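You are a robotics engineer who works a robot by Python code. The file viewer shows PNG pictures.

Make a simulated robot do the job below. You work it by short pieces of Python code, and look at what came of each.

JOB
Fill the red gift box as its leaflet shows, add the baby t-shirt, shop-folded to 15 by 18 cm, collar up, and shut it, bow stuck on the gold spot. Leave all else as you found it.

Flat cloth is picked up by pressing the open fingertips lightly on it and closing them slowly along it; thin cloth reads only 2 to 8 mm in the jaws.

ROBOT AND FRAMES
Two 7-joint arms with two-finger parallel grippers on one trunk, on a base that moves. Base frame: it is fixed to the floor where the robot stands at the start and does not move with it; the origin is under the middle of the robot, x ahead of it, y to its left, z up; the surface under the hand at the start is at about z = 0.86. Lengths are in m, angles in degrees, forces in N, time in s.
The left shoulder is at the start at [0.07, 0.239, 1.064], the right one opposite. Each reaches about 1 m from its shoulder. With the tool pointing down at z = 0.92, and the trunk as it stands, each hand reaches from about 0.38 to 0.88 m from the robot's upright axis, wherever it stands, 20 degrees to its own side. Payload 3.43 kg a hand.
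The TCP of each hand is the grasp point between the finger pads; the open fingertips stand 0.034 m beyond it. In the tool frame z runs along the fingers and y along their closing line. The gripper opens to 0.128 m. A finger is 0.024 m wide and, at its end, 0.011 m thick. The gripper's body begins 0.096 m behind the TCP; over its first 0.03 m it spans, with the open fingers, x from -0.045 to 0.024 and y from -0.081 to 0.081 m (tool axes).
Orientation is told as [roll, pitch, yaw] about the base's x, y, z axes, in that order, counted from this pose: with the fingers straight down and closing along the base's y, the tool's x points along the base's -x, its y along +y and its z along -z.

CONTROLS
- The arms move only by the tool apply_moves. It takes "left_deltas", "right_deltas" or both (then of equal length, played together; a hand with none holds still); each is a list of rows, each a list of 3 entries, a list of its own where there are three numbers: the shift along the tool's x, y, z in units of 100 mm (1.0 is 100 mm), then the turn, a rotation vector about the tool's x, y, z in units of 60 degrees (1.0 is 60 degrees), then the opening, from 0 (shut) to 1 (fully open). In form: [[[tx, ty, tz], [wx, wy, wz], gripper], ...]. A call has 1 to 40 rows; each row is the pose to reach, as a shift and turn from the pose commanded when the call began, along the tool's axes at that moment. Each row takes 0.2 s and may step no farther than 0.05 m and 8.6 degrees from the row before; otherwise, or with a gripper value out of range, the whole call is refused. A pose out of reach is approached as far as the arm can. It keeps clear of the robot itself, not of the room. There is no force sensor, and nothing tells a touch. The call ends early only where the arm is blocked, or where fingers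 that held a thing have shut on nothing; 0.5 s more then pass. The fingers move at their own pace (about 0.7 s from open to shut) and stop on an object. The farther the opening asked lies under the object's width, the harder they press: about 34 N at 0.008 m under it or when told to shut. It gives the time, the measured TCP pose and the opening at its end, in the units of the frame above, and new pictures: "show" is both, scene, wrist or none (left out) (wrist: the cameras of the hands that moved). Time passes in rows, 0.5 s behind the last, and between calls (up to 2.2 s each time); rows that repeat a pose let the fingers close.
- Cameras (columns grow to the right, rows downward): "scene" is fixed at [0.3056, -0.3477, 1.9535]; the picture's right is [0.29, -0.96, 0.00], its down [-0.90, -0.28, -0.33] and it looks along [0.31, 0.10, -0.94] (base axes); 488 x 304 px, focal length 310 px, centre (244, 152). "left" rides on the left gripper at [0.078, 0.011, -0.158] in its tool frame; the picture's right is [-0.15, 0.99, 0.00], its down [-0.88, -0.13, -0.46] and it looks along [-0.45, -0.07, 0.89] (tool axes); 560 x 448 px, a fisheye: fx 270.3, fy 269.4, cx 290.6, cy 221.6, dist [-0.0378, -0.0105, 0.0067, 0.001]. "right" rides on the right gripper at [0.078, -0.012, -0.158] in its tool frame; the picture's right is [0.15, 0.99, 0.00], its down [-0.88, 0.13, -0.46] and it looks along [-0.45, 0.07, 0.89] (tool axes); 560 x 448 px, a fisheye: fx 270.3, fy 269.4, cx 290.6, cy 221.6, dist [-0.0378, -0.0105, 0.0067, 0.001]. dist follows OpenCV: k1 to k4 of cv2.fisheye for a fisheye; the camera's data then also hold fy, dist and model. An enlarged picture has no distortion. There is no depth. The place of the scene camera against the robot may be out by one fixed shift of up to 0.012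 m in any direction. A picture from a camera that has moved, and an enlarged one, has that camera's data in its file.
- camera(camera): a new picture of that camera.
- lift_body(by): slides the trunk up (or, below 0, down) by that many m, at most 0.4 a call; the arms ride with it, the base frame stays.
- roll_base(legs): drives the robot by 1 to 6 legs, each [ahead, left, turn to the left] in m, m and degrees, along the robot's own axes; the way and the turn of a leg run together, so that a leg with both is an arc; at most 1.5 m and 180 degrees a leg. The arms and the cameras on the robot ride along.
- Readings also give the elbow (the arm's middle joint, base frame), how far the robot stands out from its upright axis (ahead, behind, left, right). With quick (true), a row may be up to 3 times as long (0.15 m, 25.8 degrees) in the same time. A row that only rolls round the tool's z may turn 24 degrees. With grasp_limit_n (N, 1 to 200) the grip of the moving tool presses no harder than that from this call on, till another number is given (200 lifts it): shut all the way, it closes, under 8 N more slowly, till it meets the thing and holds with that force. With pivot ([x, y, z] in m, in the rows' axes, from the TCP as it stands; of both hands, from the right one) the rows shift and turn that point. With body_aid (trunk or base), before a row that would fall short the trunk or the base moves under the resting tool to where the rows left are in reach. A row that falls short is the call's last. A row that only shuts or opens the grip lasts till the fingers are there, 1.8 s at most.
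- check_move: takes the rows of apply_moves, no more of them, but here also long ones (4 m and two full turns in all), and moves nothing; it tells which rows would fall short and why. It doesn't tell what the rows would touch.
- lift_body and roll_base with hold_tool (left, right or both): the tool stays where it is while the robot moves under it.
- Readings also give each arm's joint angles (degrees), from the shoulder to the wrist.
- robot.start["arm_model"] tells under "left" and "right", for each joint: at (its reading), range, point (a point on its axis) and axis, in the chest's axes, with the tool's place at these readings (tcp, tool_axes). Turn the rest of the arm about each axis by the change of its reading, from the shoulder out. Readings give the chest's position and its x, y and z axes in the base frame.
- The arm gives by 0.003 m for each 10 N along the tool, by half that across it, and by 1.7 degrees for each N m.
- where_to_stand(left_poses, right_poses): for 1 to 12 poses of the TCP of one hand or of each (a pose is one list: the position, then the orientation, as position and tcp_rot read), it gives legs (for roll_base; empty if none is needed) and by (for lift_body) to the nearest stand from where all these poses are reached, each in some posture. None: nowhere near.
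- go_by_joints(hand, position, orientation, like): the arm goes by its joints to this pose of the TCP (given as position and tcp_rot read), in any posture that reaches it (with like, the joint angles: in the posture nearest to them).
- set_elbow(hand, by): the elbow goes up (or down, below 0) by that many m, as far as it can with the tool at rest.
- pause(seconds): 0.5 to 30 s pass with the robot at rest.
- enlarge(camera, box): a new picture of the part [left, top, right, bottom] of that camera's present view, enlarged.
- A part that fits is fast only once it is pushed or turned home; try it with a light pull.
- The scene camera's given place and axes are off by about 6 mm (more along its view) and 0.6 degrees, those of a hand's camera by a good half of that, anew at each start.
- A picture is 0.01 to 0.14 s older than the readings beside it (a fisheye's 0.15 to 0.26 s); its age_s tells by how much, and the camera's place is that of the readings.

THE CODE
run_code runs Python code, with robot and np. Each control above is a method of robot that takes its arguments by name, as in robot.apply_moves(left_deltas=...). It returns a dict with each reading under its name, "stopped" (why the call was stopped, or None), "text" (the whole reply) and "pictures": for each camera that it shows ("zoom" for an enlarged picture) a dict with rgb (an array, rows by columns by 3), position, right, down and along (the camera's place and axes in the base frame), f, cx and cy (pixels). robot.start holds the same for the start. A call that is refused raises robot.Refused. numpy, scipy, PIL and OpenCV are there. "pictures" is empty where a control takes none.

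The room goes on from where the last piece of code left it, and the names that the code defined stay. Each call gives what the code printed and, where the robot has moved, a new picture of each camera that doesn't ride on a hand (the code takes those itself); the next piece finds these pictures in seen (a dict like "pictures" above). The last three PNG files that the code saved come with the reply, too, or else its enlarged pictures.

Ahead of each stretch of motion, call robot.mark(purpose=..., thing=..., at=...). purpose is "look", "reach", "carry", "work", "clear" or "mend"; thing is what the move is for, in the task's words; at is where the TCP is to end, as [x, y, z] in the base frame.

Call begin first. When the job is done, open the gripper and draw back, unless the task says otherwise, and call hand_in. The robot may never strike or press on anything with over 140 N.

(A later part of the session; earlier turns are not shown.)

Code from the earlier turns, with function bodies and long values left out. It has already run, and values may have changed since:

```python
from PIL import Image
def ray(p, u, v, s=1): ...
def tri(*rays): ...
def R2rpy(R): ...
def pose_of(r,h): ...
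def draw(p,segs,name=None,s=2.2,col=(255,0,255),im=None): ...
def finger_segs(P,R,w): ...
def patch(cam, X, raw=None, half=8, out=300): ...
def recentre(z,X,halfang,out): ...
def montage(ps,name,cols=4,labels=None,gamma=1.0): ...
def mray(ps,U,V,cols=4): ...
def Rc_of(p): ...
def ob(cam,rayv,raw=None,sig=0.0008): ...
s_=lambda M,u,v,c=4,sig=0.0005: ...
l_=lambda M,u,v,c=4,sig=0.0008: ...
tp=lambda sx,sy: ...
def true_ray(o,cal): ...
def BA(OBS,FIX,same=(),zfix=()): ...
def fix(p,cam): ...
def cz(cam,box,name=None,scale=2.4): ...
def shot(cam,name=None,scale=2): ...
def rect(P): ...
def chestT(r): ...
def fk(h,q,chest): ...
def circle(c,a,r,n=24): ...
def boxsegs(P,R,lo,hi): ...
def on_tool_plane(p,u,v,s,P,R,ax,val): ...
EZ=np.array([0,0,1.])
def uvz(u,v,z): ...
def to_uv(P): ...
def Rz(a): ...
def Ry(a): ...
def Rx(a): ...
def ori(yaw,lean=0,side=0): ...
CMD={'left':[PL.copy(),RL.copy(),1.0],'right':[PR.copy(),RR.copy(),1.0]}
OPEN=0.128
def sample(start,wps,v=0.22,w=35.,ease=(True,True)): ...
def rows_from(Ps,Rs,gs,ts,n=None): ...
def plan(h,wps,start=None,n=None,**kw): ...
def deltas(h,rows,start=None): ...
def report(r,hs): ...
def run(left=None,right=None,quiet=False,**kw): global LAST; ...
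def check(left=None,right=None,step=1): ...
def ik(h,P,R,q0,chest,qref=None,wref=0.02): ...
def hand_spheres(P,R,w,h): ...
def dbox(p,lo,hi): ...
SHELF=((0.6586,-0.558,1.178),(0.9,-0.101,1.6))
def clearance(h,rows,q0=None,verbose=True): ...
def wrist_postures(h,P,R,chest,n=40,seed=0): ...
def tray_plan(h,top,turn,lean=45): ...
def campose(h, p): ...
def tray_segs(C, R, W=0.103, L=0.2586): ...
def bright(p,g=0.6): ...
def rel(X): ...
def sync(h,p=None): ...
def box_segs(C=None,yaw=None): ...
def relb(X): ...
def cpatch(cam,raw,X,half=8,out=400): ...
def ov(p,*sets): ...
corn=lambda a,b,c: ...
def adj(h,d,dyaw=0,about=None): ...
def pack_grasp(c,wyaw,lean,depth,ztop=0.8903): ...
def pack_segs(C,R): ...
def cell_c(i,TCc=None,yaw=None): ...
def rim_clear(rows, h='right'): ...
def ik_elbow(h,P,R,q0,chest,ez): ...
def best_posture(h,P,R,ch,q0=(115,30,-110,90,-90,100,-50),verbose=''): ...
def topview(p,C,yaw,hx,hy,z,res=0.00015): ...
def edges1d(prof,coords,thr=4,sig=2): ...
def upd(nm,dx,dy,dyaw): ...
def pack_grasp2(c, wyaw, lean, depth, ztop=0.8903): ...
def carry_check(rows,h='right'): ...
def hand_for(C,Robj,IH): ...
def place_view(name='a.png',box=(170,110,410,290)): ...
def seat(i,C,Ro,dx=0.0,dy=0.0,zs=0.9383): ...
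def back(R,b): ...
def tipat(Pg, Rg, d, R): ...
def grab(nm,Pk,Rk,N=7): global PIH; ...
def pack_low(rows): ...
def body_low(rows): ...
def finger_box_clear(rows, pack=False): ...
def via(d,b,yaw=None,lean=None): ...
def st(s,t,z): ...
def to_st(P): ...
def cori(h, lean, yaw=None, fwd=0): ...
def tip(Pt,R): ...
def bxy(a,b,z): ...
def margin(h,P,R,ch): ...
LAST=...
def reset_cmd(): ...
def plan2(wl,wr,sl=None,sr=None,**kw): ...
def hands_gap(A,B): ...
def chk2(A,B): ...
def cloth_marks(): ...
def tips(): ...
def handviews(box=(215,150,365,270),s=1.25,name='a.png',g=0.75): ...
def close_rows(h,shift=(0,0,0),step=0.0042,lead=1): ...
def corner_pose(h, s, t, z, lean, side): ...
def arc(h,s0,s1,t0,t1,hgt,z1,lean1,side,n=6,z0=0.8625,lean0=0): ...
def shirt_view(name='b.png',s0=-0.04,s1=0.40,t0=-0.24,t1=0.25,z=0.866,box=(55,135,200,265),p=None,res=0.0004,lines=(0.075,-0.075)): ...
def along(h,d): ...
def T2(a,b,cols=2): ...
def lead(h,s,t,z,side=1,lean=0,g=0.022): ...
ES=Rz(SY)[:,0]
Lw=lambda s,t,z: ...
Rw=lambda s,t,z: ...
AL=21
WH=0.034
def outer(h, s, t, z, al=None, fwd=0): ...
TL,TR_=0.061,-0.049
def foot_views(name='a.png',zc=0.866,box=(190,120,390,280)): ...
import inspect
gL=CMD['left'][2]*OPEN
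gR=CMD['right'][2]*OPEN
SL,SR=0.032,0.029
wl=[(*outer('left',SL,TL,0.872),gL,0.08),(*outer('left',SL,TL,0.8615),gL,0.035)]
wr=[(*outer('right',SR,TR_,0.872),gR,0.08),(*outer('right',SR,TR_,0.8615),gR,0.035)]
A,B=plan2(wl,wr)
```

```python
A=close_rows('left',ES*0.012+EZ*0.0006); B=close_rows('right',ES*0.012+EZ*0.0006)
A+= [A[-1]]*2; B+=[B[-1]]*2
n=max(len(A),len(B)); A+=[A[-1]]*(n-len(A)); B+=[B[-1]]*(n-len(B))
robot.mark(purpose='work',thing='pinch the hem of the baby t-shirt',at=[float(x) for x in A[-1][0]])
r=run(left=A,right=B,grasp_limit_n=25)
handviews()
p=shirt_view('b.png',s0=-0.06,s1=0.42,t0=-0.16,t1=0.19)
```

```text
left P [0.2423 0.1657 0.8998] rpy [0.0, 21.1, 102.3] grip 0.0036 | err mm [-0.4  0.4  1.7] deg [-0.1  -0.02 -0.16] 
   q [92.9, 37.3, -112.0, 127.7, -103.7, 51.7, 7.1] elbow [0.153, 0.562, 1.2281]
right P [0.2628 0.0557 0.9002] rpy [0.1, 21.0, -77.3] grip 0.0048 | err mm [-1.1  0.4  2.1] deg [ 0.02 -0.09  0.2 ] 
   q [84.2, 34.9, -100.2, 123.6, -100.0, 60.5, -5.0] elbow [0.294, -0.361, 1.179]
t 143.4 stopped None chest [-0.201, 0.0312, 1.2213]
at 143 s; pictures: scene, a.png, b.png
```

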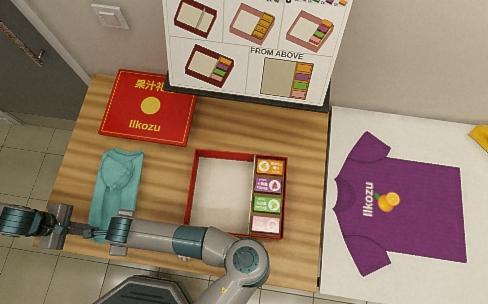

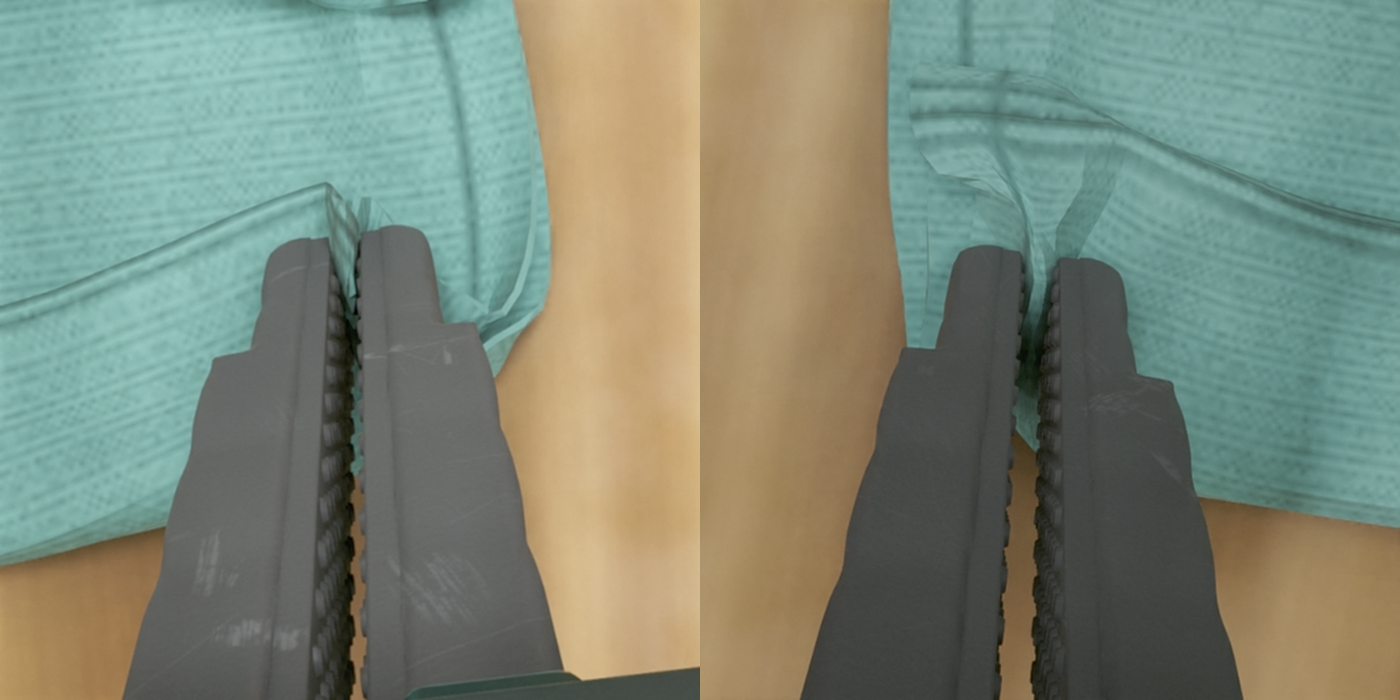

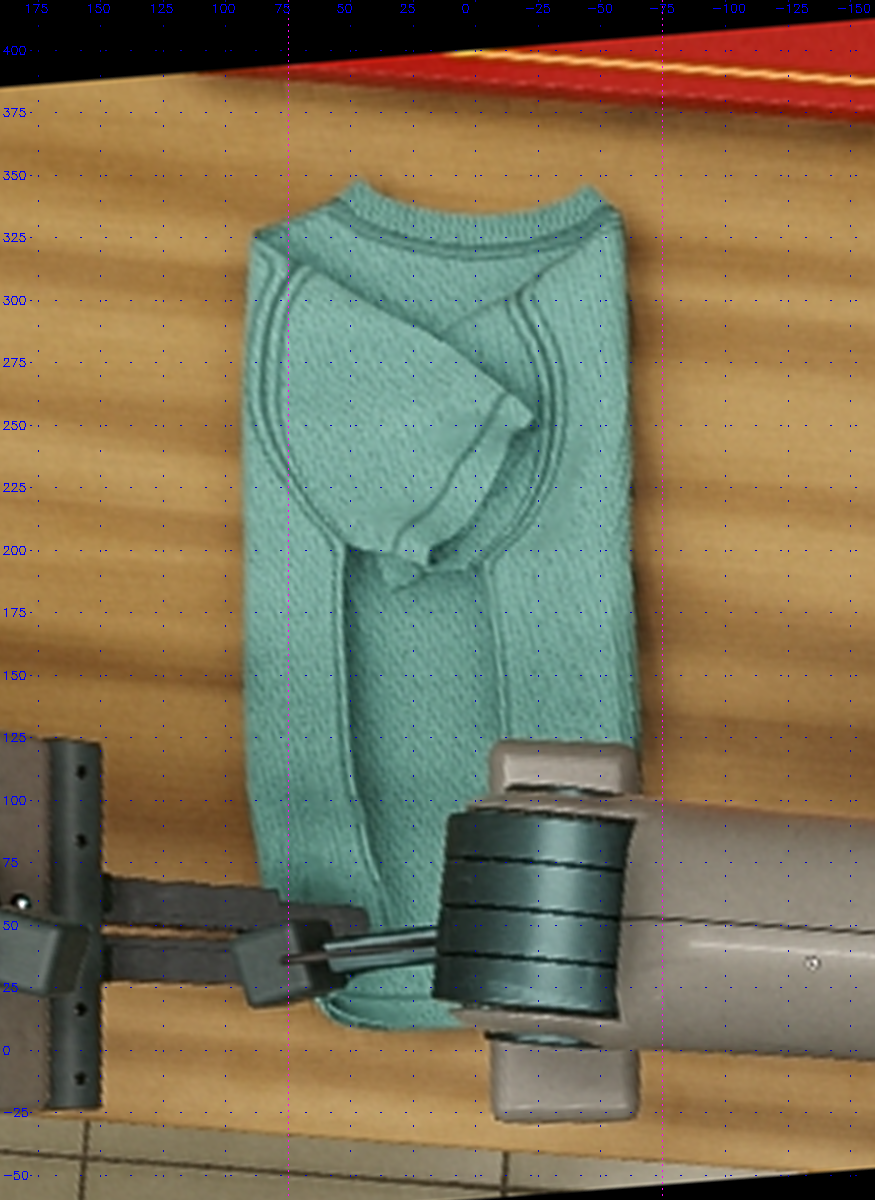

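```python
sync('left'); sync('right')
for h in('left','right'):
    P,R,g=CMD[h]; print(h,to_st(P+R@np.array([-.012,0,.034])))
def hemarc(pts,dL=0.002,dR=-0.002,al=None,g=0.0,tl=None,tr=None):
    wl=[];wr=[]
    for q in pts:
        s,hh,fw=q[:3]; gg=q[3] if len(q)>3 else g
        wl.append((*outer('left',s+dL,tl or TL,0.864+hh,al=al,fwd=fw),gg)); wr.append((*outer('right',s+dR,tr or TR_,0.864+hh,al=al,fwd=fw),gg))
    return wl,wr
for fw in (25,35,45):
    wl,wr=hemarc([(0.048,0.028,0),(0.072,0.065,3),(0.108,0.093,8),(0.15,0.107,fw*.4),(0.19,0.105,fw*.6),(0.225,0.087,fw*.8),(0.25,0.062,fw*.95),(0.265,0.04,fw)])
    A,B=plan2(wl,wr,v=0.13)
    print(fw,chk2(A,B))
    for h,w in(('left',wl),('right',wr)):
        P,R,_=w[-1]; W=P-R[:,2]*0.236; print(h,'wrist uv',to_uv(W),W[2])
```

```text
sync left [-0.5 -0.3  1.7] reading-cam [ 0.1  0.7 -0. ]
sync right [-1.1 -0.3  1.8] reading-cam [-0.   0.7  0.3]
left [0.0434 0.0607 0.8638]
right [ 0.0398 -0.049   0.8639]
rows 14 gap 0.033 box 0.294 0.155
every row is in reach
25 True
left wrist uv [0.5885 0.2366 1.1363] 1.136347526756608
right wrist uv [ 0.6048 -0.0441  1.1363] 1.136347526756608
rows 14 gap 0.033 box 0.294 0.155
right hand would fall short: row 13, 14 (row 13: the arm is stretched; short by 0.013 m and 1.0 degrees; no clear posture reaches the last pose from here; it does with the base 0.1 m ahead and 0.0 to the left; it does with the tool turned by [17.0, -17.0, -18.0] degrees about the base axes; with body_aid the robot looks for a place from which the rows are in reach)
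35 False
left wrist uv [0.6271 0.2394 1.114 ] 1.1140036590775426
right wrist uv [ 0.6434 -0.0413  1.114 ] 1.1140036590775426
rows 14 gap 0.033 box 0.294 0.155
left hand would fall short: row 13, 14 (row 13: joint 6 at its end (1 is at the shoulder); short by 0.022 m and 2.0 degrees; no clear posture reaches the last pose from here; it does with the base 0.1 m ahead and 0.0 to the left; it does with the tool turned by [13.0, -26.0, 8.0] degrees about the base axes; with body_aid the robot looks for a place from which the rows are in reach)
right hand would fall short: row 12, 13, 14 (row 12: joint 6 at its end (1 is at the shoulder); short by 0.017 m and 3.0 degrees; no clear posture reaches the last pose from here; it does with the base 0.2 m ahead and 0.0 to the left; with body_aid the robot looks for a place from which the rows are in reach)
45 False
left wrist uv [0.6612 0.2419 1.0853] 1.085278936484385
right wrist uv [ 0.6775 -0.0388  1.0853] 1.085278936484385
at 143 s; pictures: scene
```

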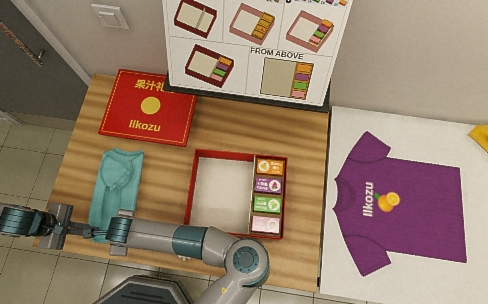

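```python
fw=22
PTS=[(0.048,0.028,0),(0.072,0.065,3),(0.108,0.093,7),(0.15,0.107,11),(0.19,0.105,15),(0.225,0.087,19),(0.25,0.062,21),(0.265,0.04,22)]
wl,wr=hemarc(PTS)
A,B=plan2(wl,wr,v=0.13)
o=clearance('right',B); o=clearance('left',A)
wl,wr=hemarc(PTS[:5])
A,B=plan2(wl,wr,v=0.11)
print(len(A))
robot.mark(purpose='work',thing='fold the baby t-shirt hem up to the collar',at=[float(x) for x in wl[-1][0]])
r=run(left=A,right=B)
handviews(box=(60,20,520,400),s=1.25)
p=shirt_view('b.png',s0=-0.06,s1=0.42,t0=-0.16,t1=0.19)
```

```text
shelf clearance hand 0.042 arm 0.051; worst ik err 0.000 q end [ 84.   8. -91.  43. -63.  92. -57.]
shelf clearance hand 0.239 arm 0.306; worst ik err 0.000 q end [ 87.  18. -99.  55. -56.  84. -50.]
11
left P [0.3971 0.2005 1.0011] rpy [15.9, 20.3, 108.1] grip 0.0034 | err mm [ 0.8  1.3 -2.7] deg [-0.01 -0.12  0.01] 
   q [96.9, 30.8, -101.2, 88.3, -60.1, 71.7, -32.0] elbow [0.181, 0.522, 1.258]
right P [0.4189 0.09   1.0016] rpy [-15.8, 20.1, -83.3] grip 0.0046 | err mm [ 2.3  0.9 -2.2] deg [-0.13 -0.22 -0.16] 
   q [91.5, 23.3, -92.4, 81.4, -64.5, 80.0, -35.7] elbow [0.321, -0.276, 1.227]
t 146.9 stopped None chest [-0.1986, 0.0318, 1.2175]
at 147 s; pictures: scene, a.png, b.png
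```

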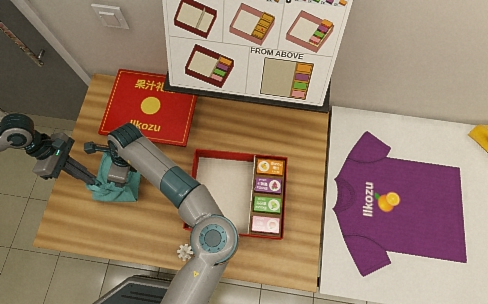

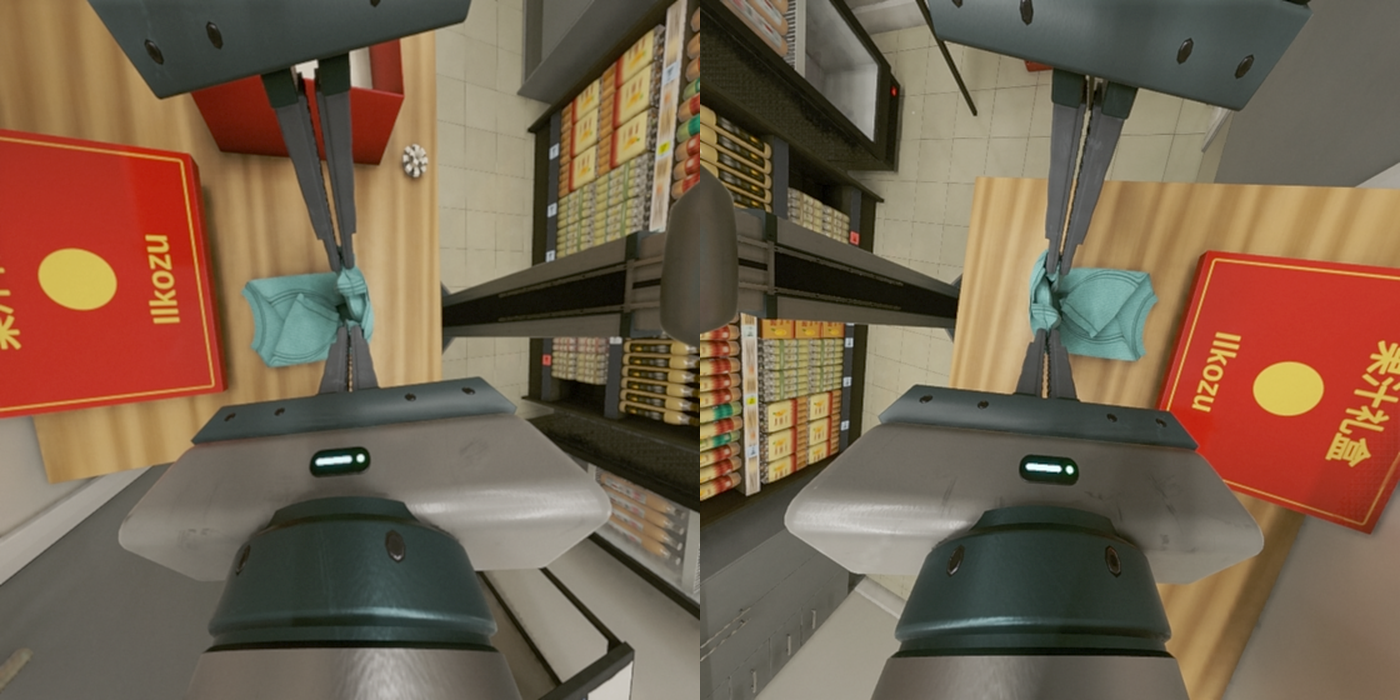

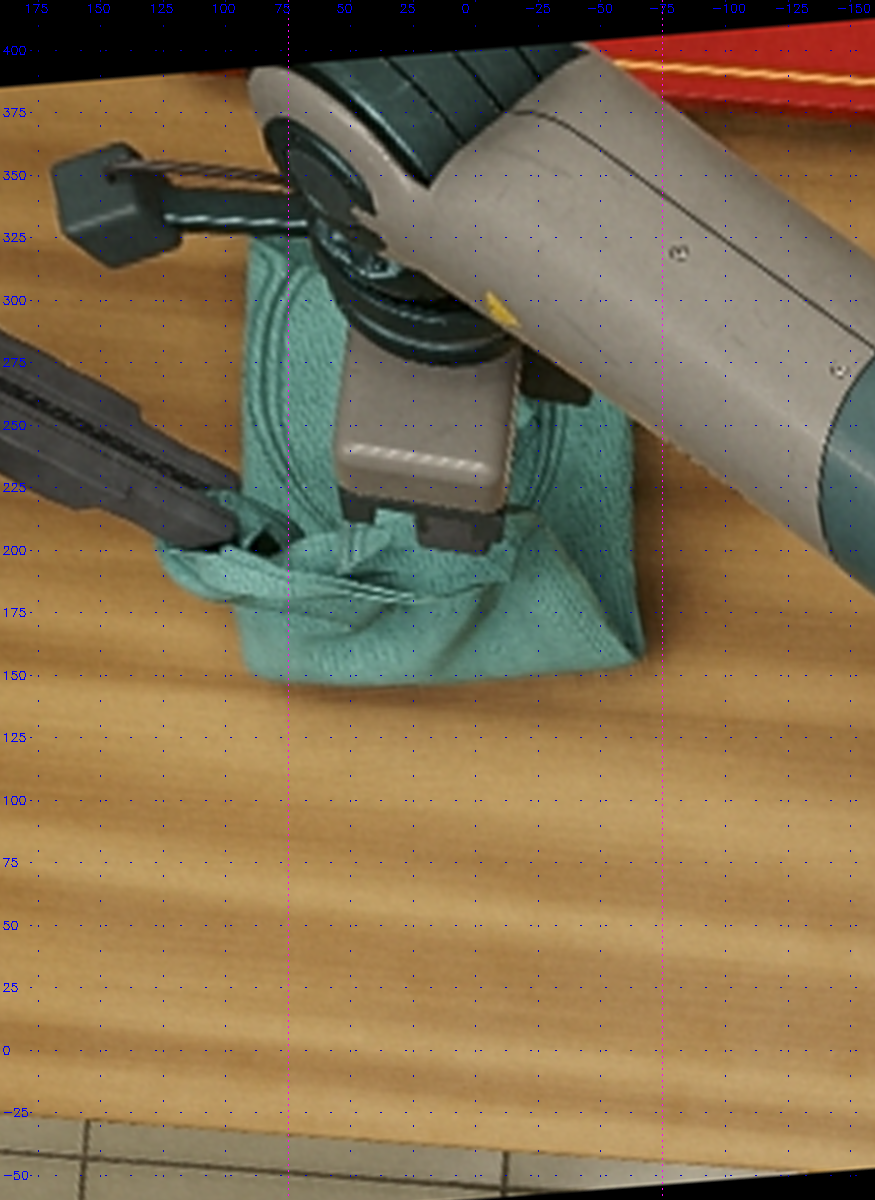

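```python
wl,wr=hemarc([(0.225,0.09,19),(0.252,0.064,21),(0.266,0.04,22)])
A,B=plan2(wl,wr,v=0.09)
print(chk2(A,B))
robot.mark(purpose='work',thing='fold the baby t-shirt hem up to the collar',at=[float(x) for x in wl[-1][0]])
r=run(left=A,right=B)
handviews(box=(170,90,410,300),s=1.25)
p=shirt_view('b.png',s0=0.08,s1=0.42,t0=-0.16,t1=0.19,z=0.872)
```

```text
rows 7 gap 0.034 box 0.297 0.161
every row is in reach
True
left P [0.4756 0.2178 0.9348] rpy [23.3, 19.1, 110.8] grip 0.0034 | err mm [ 1.   1.3 -2.6] deg [0.32 0.02 0.19] 
   q [88.4, 19.3, -100.9, 56.6, -55.1, 82.3, -49.2] elbow [0.225, 0.447, 1.202]
right P [0.497  0.1071 0.9355] rpy [-23.2, 19.5, -85.9] grip 0.0046 | err mm [ 2.1  0.7 -1.9] deg [ 0.11 -0.18 -0.24] 
   q [84.9, 9.0, -92.6, 44.7, -62.1, 90.6, -55.4] elbow [0.326, -0.17, 1.18]
t 149.6 stopped None chest [-0.198, 0.032, 1.2192]
at 151 s; pictures: scene, a.png, b.png
```

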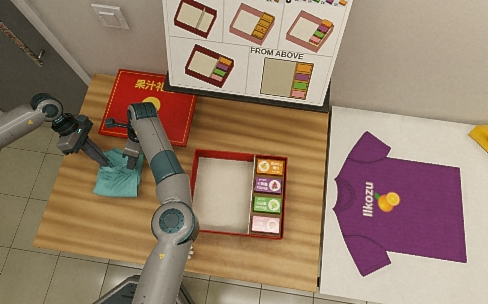

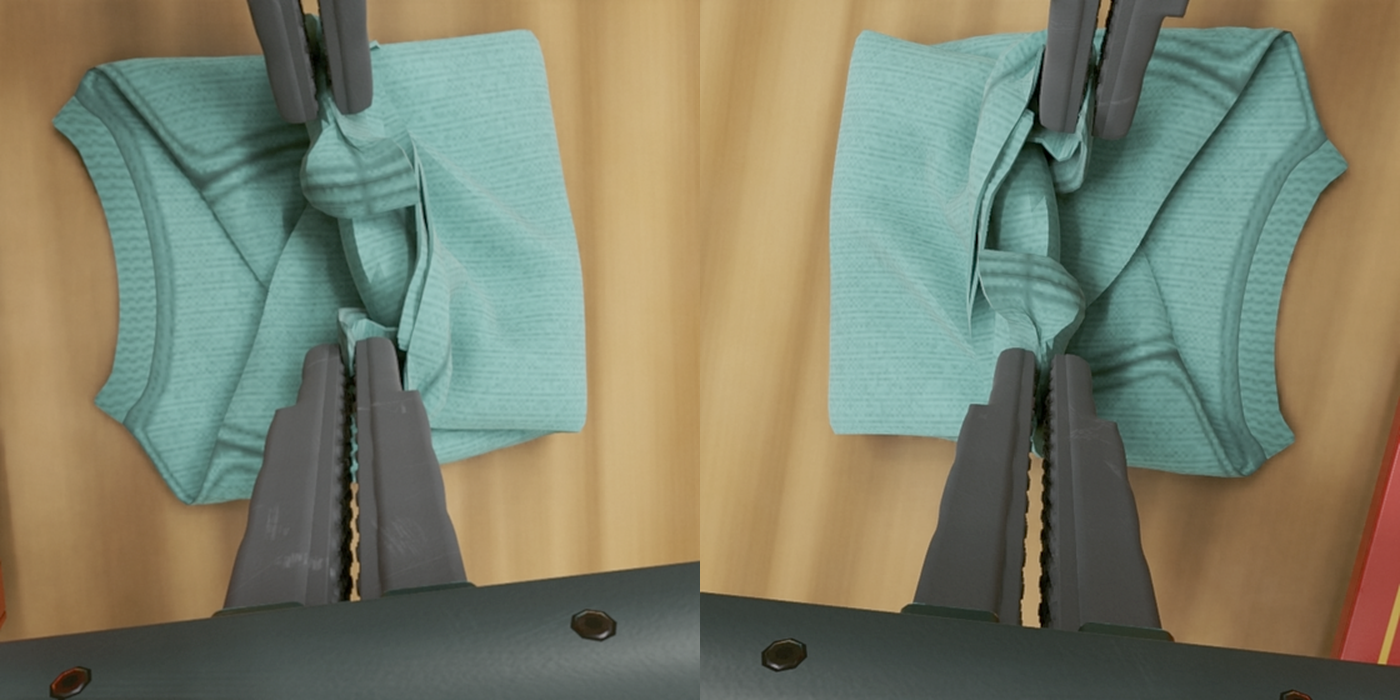

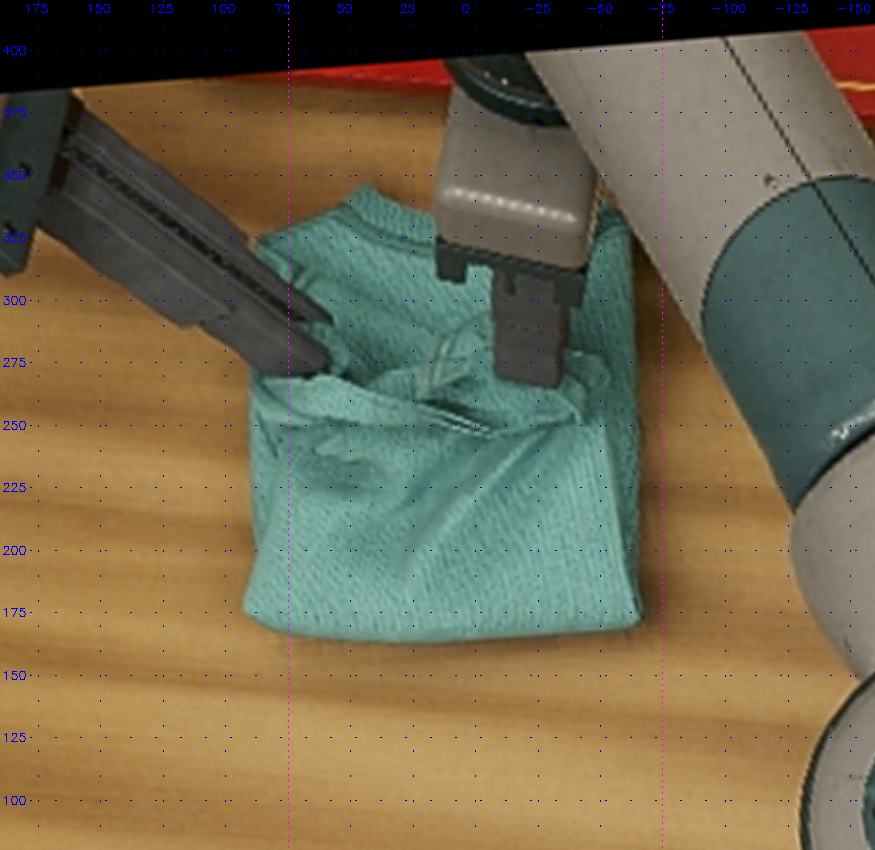

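```python
zl=cz('left',(250,120,370,240)); zr=cz('right',(210,120,330,240))
ims=[np.array(Image.fromarray(bright(z,0.8)['rgb']).resize((760,760),Image.LANCZOS)) for z in(zl,zr)]
Image.fromarray(np.concatenate(ims,1)).save('a.png')
zs=cz('scene',(85,145,150,205),'b.png',2)
print(zl['rgb'].shape, zs['rgb'].shape)
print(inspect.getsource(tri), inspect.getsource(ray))
```

```text
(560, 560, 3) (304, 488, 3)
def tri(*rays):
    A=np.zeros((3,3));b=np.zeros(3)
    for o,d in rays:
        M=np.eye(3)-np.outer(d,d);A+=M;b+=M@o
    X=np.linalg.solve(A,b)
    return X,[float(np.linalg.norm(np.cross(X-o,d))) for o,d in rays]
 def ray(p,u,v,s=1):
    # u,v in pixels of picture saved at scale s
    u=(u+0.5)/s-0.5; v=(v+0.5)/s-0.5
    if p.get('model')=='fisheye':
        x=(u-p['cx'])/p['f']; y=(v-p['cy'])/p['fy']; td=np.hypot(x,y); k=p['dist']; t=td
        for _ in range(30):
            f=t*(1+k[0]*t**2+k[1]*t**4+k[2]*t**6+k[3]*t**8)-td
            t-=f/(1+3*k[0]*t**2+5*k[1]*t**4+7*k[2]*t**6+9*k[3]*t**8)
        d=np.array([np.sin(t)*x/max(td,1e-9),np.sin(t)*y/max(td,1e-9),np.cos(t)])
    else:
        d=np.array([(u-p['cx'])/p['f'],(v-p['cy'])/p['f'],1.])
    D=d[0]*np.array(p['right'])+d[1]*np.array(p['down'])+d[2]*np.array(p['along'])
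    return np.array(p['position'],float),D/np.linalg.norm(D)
at 154 s; pictures: a.png, b.png
```

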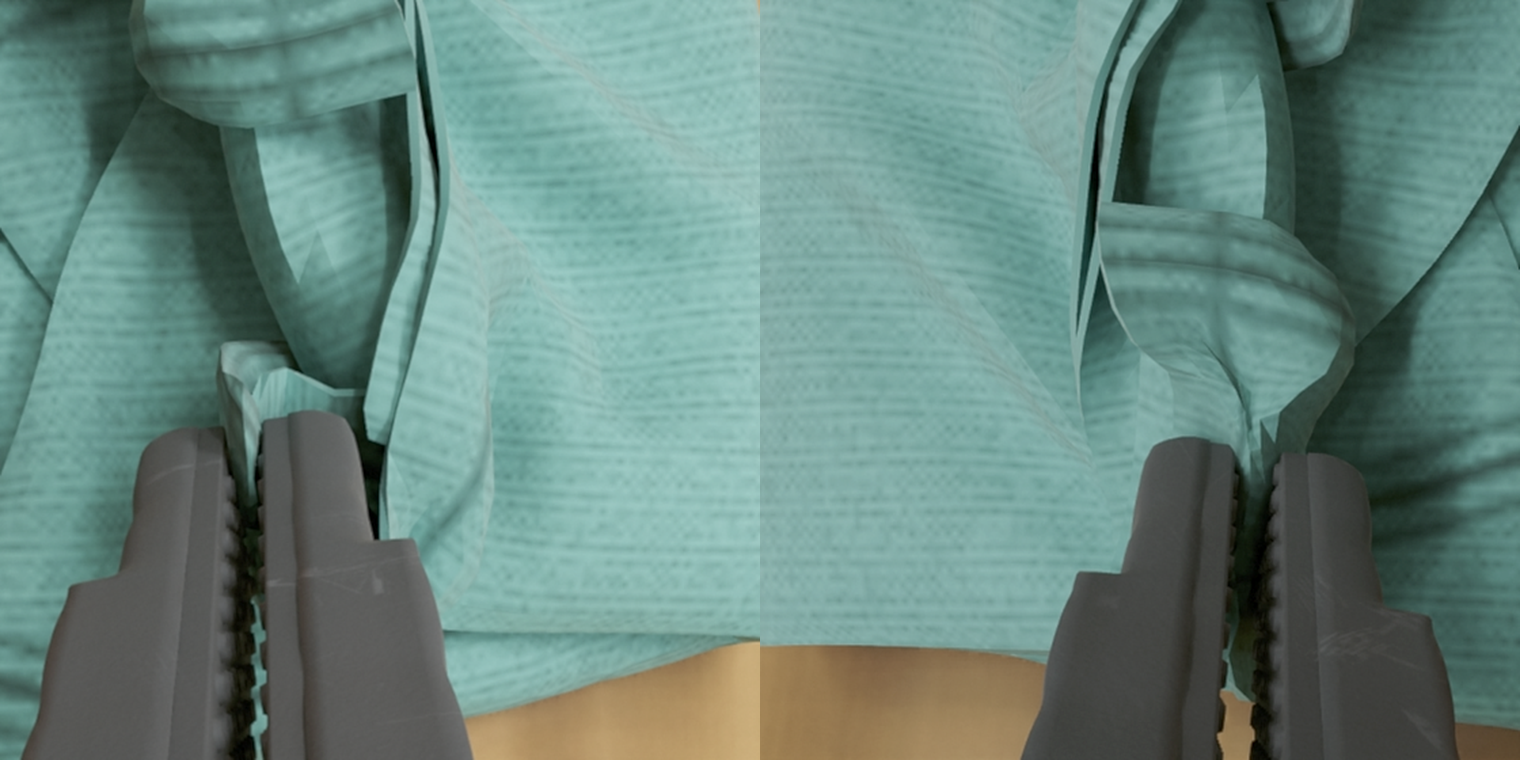

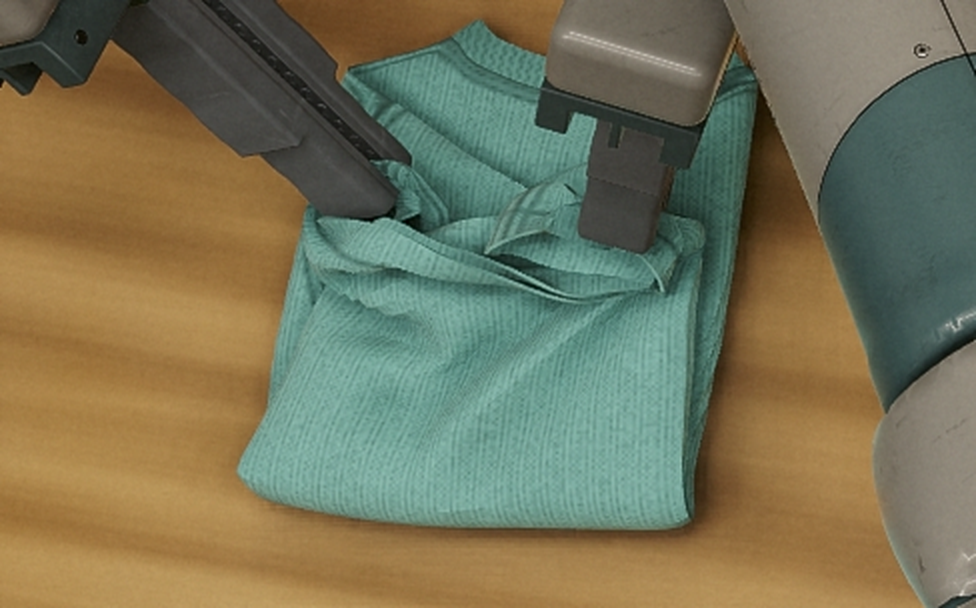

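```python
wl,wr=hemarc([(0.270,0.034,22,0.008),(0.275,0.034,22,0.018),(0.280,0.052,18,0.022),(0.268,0.072,10,0.022),(0.245,0.076,4,0.022)])
A,B=plan2(wl,wr,v=0.07)
print(chk2(A,B)); o=clearance('right',B)
robot.mark(purpose='clear',thing='let go of the hem of the baby t-shirt',at=[float(x) for x in wl[-1][0]])
r=run(left=A,right=B)
handviews(box=(190,100,390,280),s=1.25)
p=shirt_view('b.png',s0=0.08,s1=0.42,t0=-0.16,t1=0.19,z=0.872)
```

```text
rows 9 gap 0.034 box 0.297 0.16
every row is in reach
True
shelf clearance hand 0.037 arm 0.046; worst ik err 0.000 q end [ 90.  23. -93.  79. -73.  72. -40.]
left P [0.4443 0.2113 0.9731] rpy [4.6, 21.0, 104.3] grip 0.0216 | err mm [ 0.9  1.7 -2.9] deg [-0.12  0.27  0.19] 
   q [96.5, 29.8, -104.5, 86.3, -68.1, 63.5, -34.7] elbow [0.186, 0.516, 1.256]
right P [0.4648 0.1008 0.9747] rpy [-4.3, 20.8, -79.4] grip 0.0211 | err mm [ 1.2  1.3 -1.3] deg [-0.15 -0.01 -0.32] 
   q [90.1, 22.6, -93.7, 79.9, -73.3, 72.1, -39.0] elbow [0.322, -0.271, 1.219]
t 159.3 stopped None chest [-0.1984, 0.0319, 1.2202]
at 159 s; pictures: scene, a.png, b.png
```

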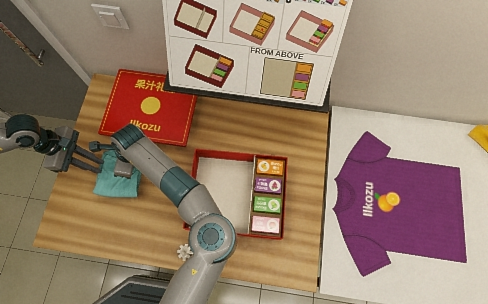

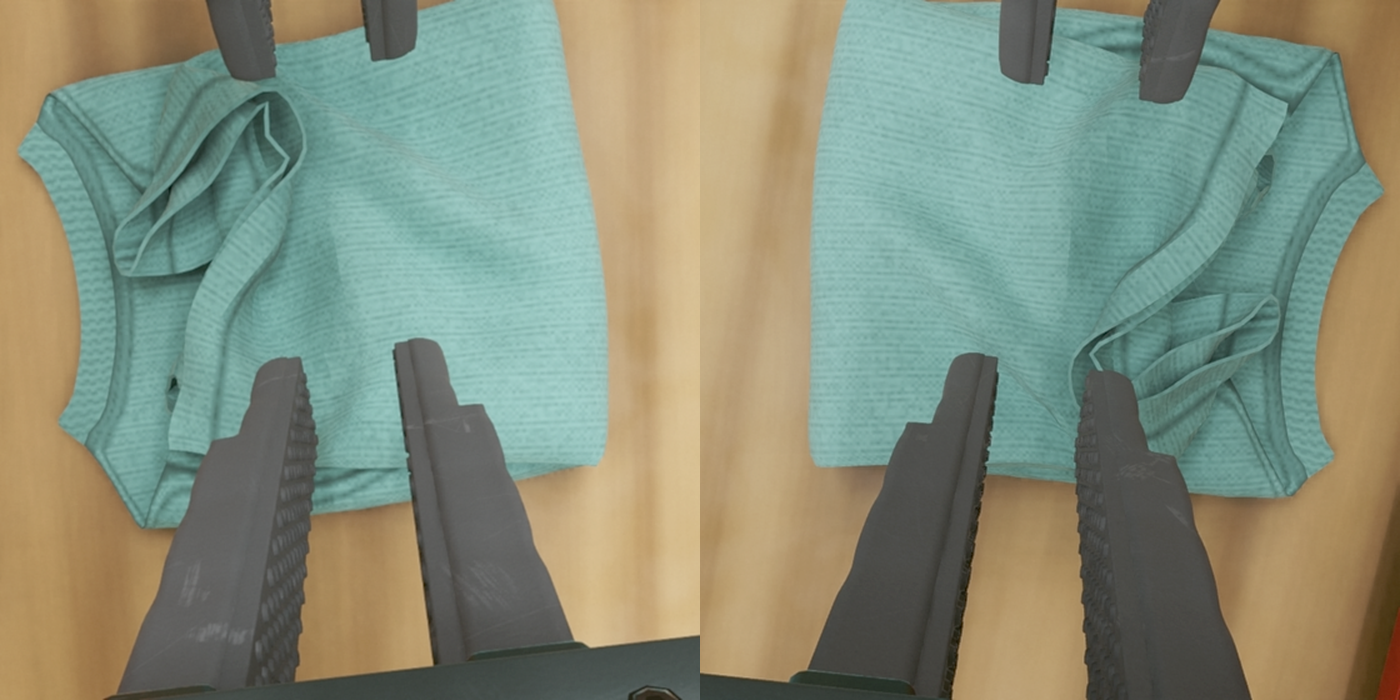

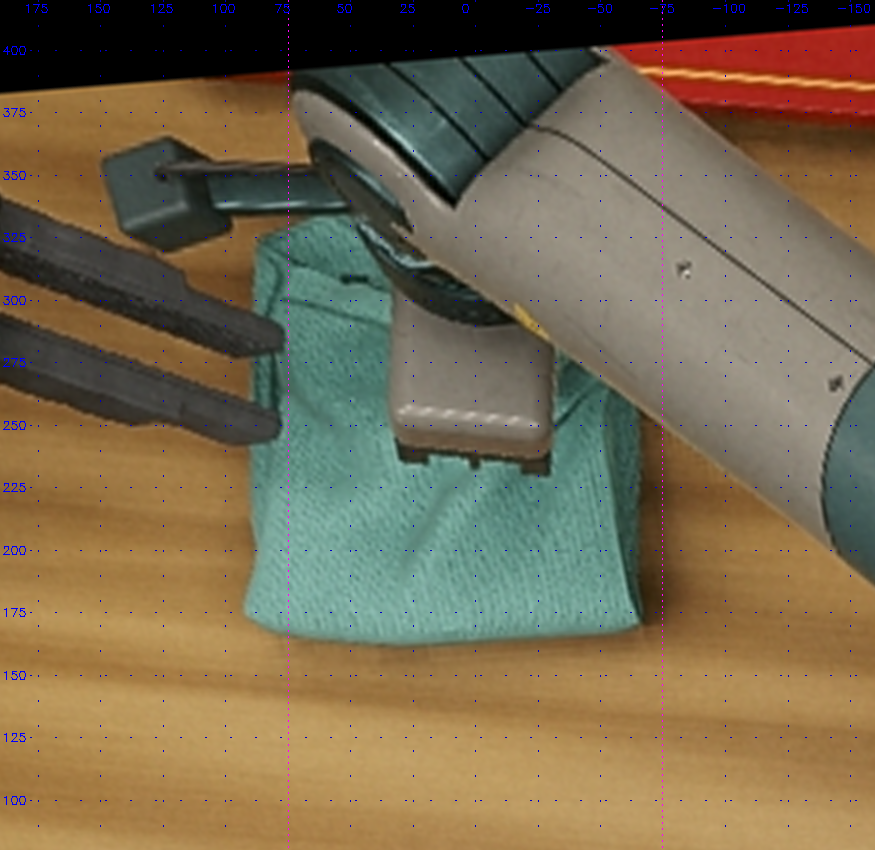

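```python
zl=cz('left',(200,95,300,195)); zr=cz('right',(275,145,375,245))
ims=[np.array(Image.fromarray(bright(z,0.8)['rgb']).resize((784,784),Image.LANCZOS)) for z in(zl,zr)]
Image.fromarray(np.concatenate(ims,1)).save('a.png')
```

```text
at 159 s; pictures: a.png
```

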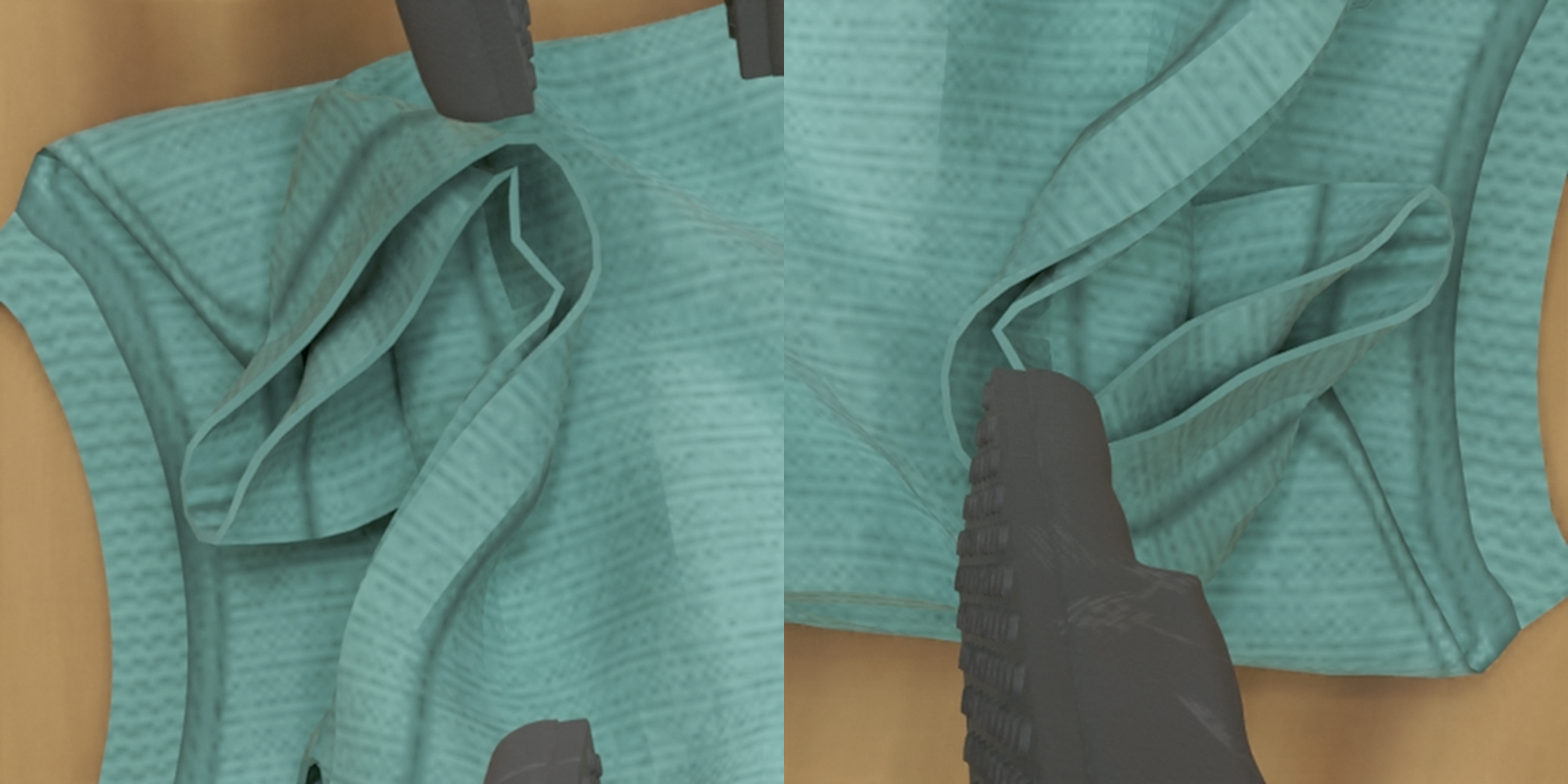

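```python
def LR(a,b,s=1.4,off=784):
    X,e=tri(ray(zl,*a,s),ray(zr,b[0]-off,b[1],s)); print(np.round(to_st(X),4),np.round(e[0]*1000,1)); return X
LR((560,289),(997,331)); LR((220,540),(1432,188)); LR((43,152),(1480,670)); LR((390,345),(1190,318)); LR((305,355),(1290,350))
```

```text
[ 0.2574 -0.0214  0.895 ] 0.0
[0.3115 0.0044 0.8856] 0.2
[ 0.3335 -0.0599  0.8648] 0.4
[ 0.2815 -0.0168  0.8961] 0.1
[ 0.2952 -0.0189  0.8889] 0.6
at 159 s; pictures: none, as the robot has not moved
```

```python
g=0.022
wr=[(*outer('right',0.222,-0.040,0.905,al=14),g,0.12),(*outer('right',0.224,-0.039,0.8855,al=10),g,0.08),(*outer('right',0.255,-0.041,0.8855,al=10),g,0.07),(*outer('right',0.285,-0.047,0.8825,al=10,fwd=3),g,0.07),(*outer('right',0.306,-0.051,0.882,al=10,fwd=5),g,0.07),(*outer('right',0.312,-0.052,0.905,al=12,fwd=4),g,0.10),(*outer('right',0.26,-0.046,0.925,al=16,fwd=-2),0.026,0.14),(*outer('right',0.19,-0.042,0.912,al=19,fwd=-7),0.031,0.14)]
wl=[(*outer('left',0.215,0.078,0.94,al=27),0.024),(*outer('left',0.20,0.085,0.935,al=29),0.026),(*outer('left',0.195,0.085,0.935,al=29,fwd=-2),0.028),(*outer('left',0.19,0.085,0.93,al=29,fwd=-4),0.03),(*outer('left',0.187,0.085,0.927,al=29,fwd=-5),0.031),(*outer('left',0.185,0.082,0.923,al=28,fwd=-6),0.031),(*outer('left',0.183,0.075,0.917,al=24,fwd=-7),0.031),(*outer('left',0.181,0.068,0.91,al=19,fwd=-7),0.031)]
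A,B=plan2(wl,wr)
print(chk2(A,B)); o=clearance('right',B)
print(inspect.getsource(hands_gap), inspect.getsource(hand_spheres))
```

```text
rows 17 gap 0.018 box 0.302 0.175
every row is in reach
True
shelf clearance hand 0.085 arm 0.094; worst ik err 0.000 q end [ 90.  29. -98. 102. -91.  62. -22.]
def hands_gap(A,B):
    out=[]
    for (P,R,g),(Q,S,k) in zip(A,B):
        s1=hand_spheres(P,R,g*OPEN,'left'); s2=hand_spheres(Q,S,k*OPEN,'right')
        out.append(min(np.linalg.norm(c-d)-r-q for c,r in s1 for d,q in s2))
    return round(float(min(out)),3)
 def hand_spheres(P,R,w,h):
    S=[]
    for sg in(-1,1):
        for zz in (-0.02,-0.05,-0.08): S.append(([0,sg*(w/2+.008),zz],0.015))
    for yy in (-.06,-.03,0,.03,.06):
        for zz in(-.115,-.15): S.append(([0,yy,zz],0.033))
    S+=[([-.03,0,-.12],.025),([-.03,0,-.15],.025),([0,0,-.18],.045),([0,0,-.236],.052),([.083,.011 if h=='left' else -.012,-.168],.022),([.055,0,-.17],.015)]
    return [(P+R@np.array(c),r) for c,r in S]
at 159 s; pictures: scene
```

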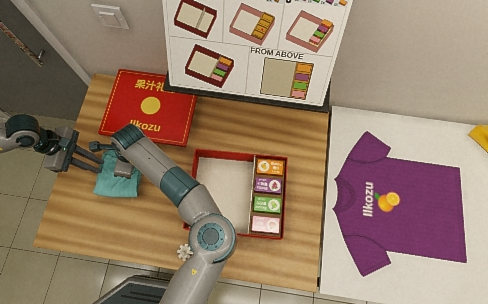

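```python
A,B=plan2(wl[:7],wr[:7])
print(chk2(A,B))
robot.mark(purpose='work',thing='smooth the hem of the baby t-shirt flat',at=[float(x) for x in wr[4][0]])
r=run(left=A,right=B)
handviews(box=(170,90,410,300),s=1.25)
p=shirt_view('b.png',s0=0.08,s1=0.42,t0=-0.16,t1=0.19,z=0.872)
```

```text
rows 14 gap 0.036 box 0.303 0.184
every row is in reach
True
left P [0.3713 0.2115 0.9503] rpy [-7.7, 23.6, 99.3] grip 0.0307 | err mm [ 0.6  1.6 -2.4] deg [ 0.21 -0.01 -0.04] 
   q [97.8, 39.0, -109.4, 111.1, -90.2, 49.5, -16.1] elbow [0.142, 0.571, 1.258]
right P [0.4762 0.1098 0.9597] rpy [2.1, 15.8, -77.1] grip 0.0271 | err mm [ 1.   1.5 -1.3] deg [-0.18 -0.06 -0.14] 
   q [91.4, 20.5, -97.2, 81.2, -80.4, 69.2, -35.7] elbow [0.324, -0.256, 1.226]
t 162.9 stopped None chest [-0.1989, 0.032, 1.2203]
at 163 s; pictures: scene, a.png, b.png
```

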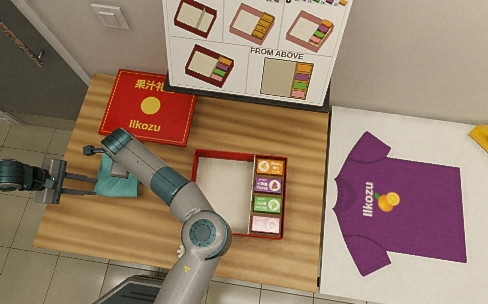

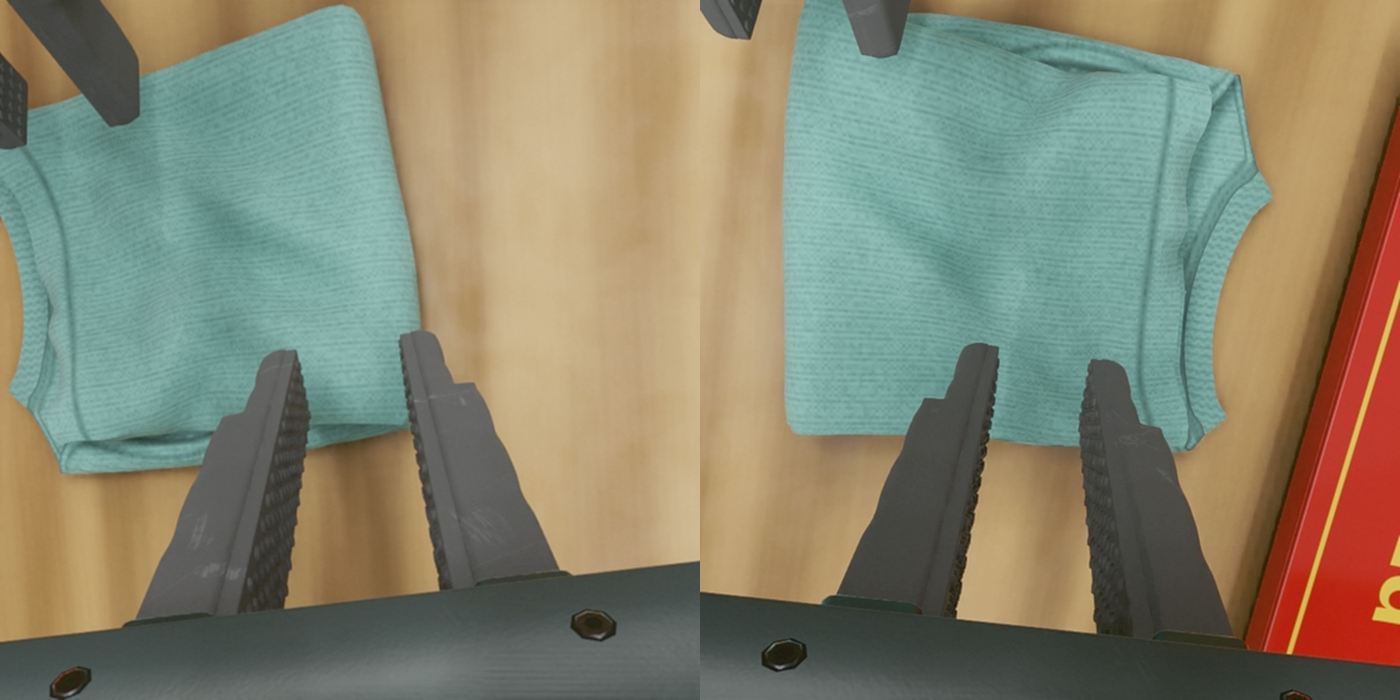

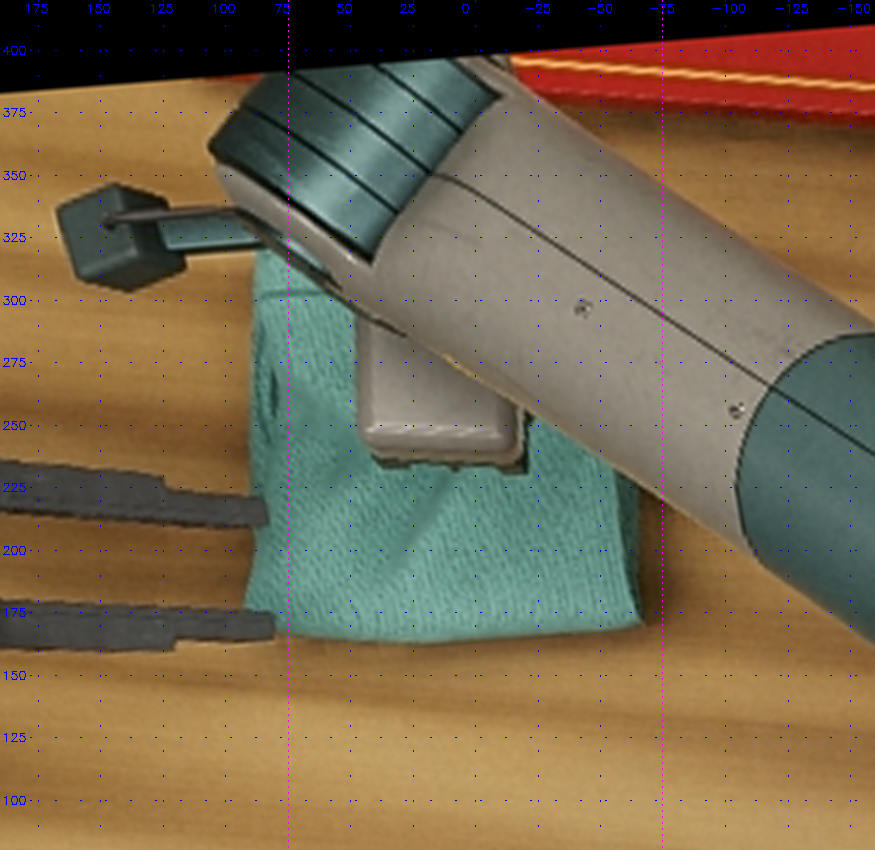

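```python
print(SHELF)
zl=cz('left',(170,70,390,290)); zr=cz('right',(190,70,410,290))
shirt_view('a.png',s0=0.13,s1=0.37,t0=-0.10,t1=0.12,z=0.868,p=zl,res=0.0003)
shirt_view('b.png',s0=0.13,s1=0.37,t0=-0.10,t1=0.12,z=0.868,p=zr,res=0.0003)
Image.fromarray(np.concatenate([np.array(Image.open(n)) for n in('a.png','b.png')],1)).save('c.png')
import os; os.remove('a.png'); os.remove('b.png')
```

```text
((0.6586, -0.558, 1.178), (0.9, -0.101, 1.6))
at 163 s; pictures: c.png
```

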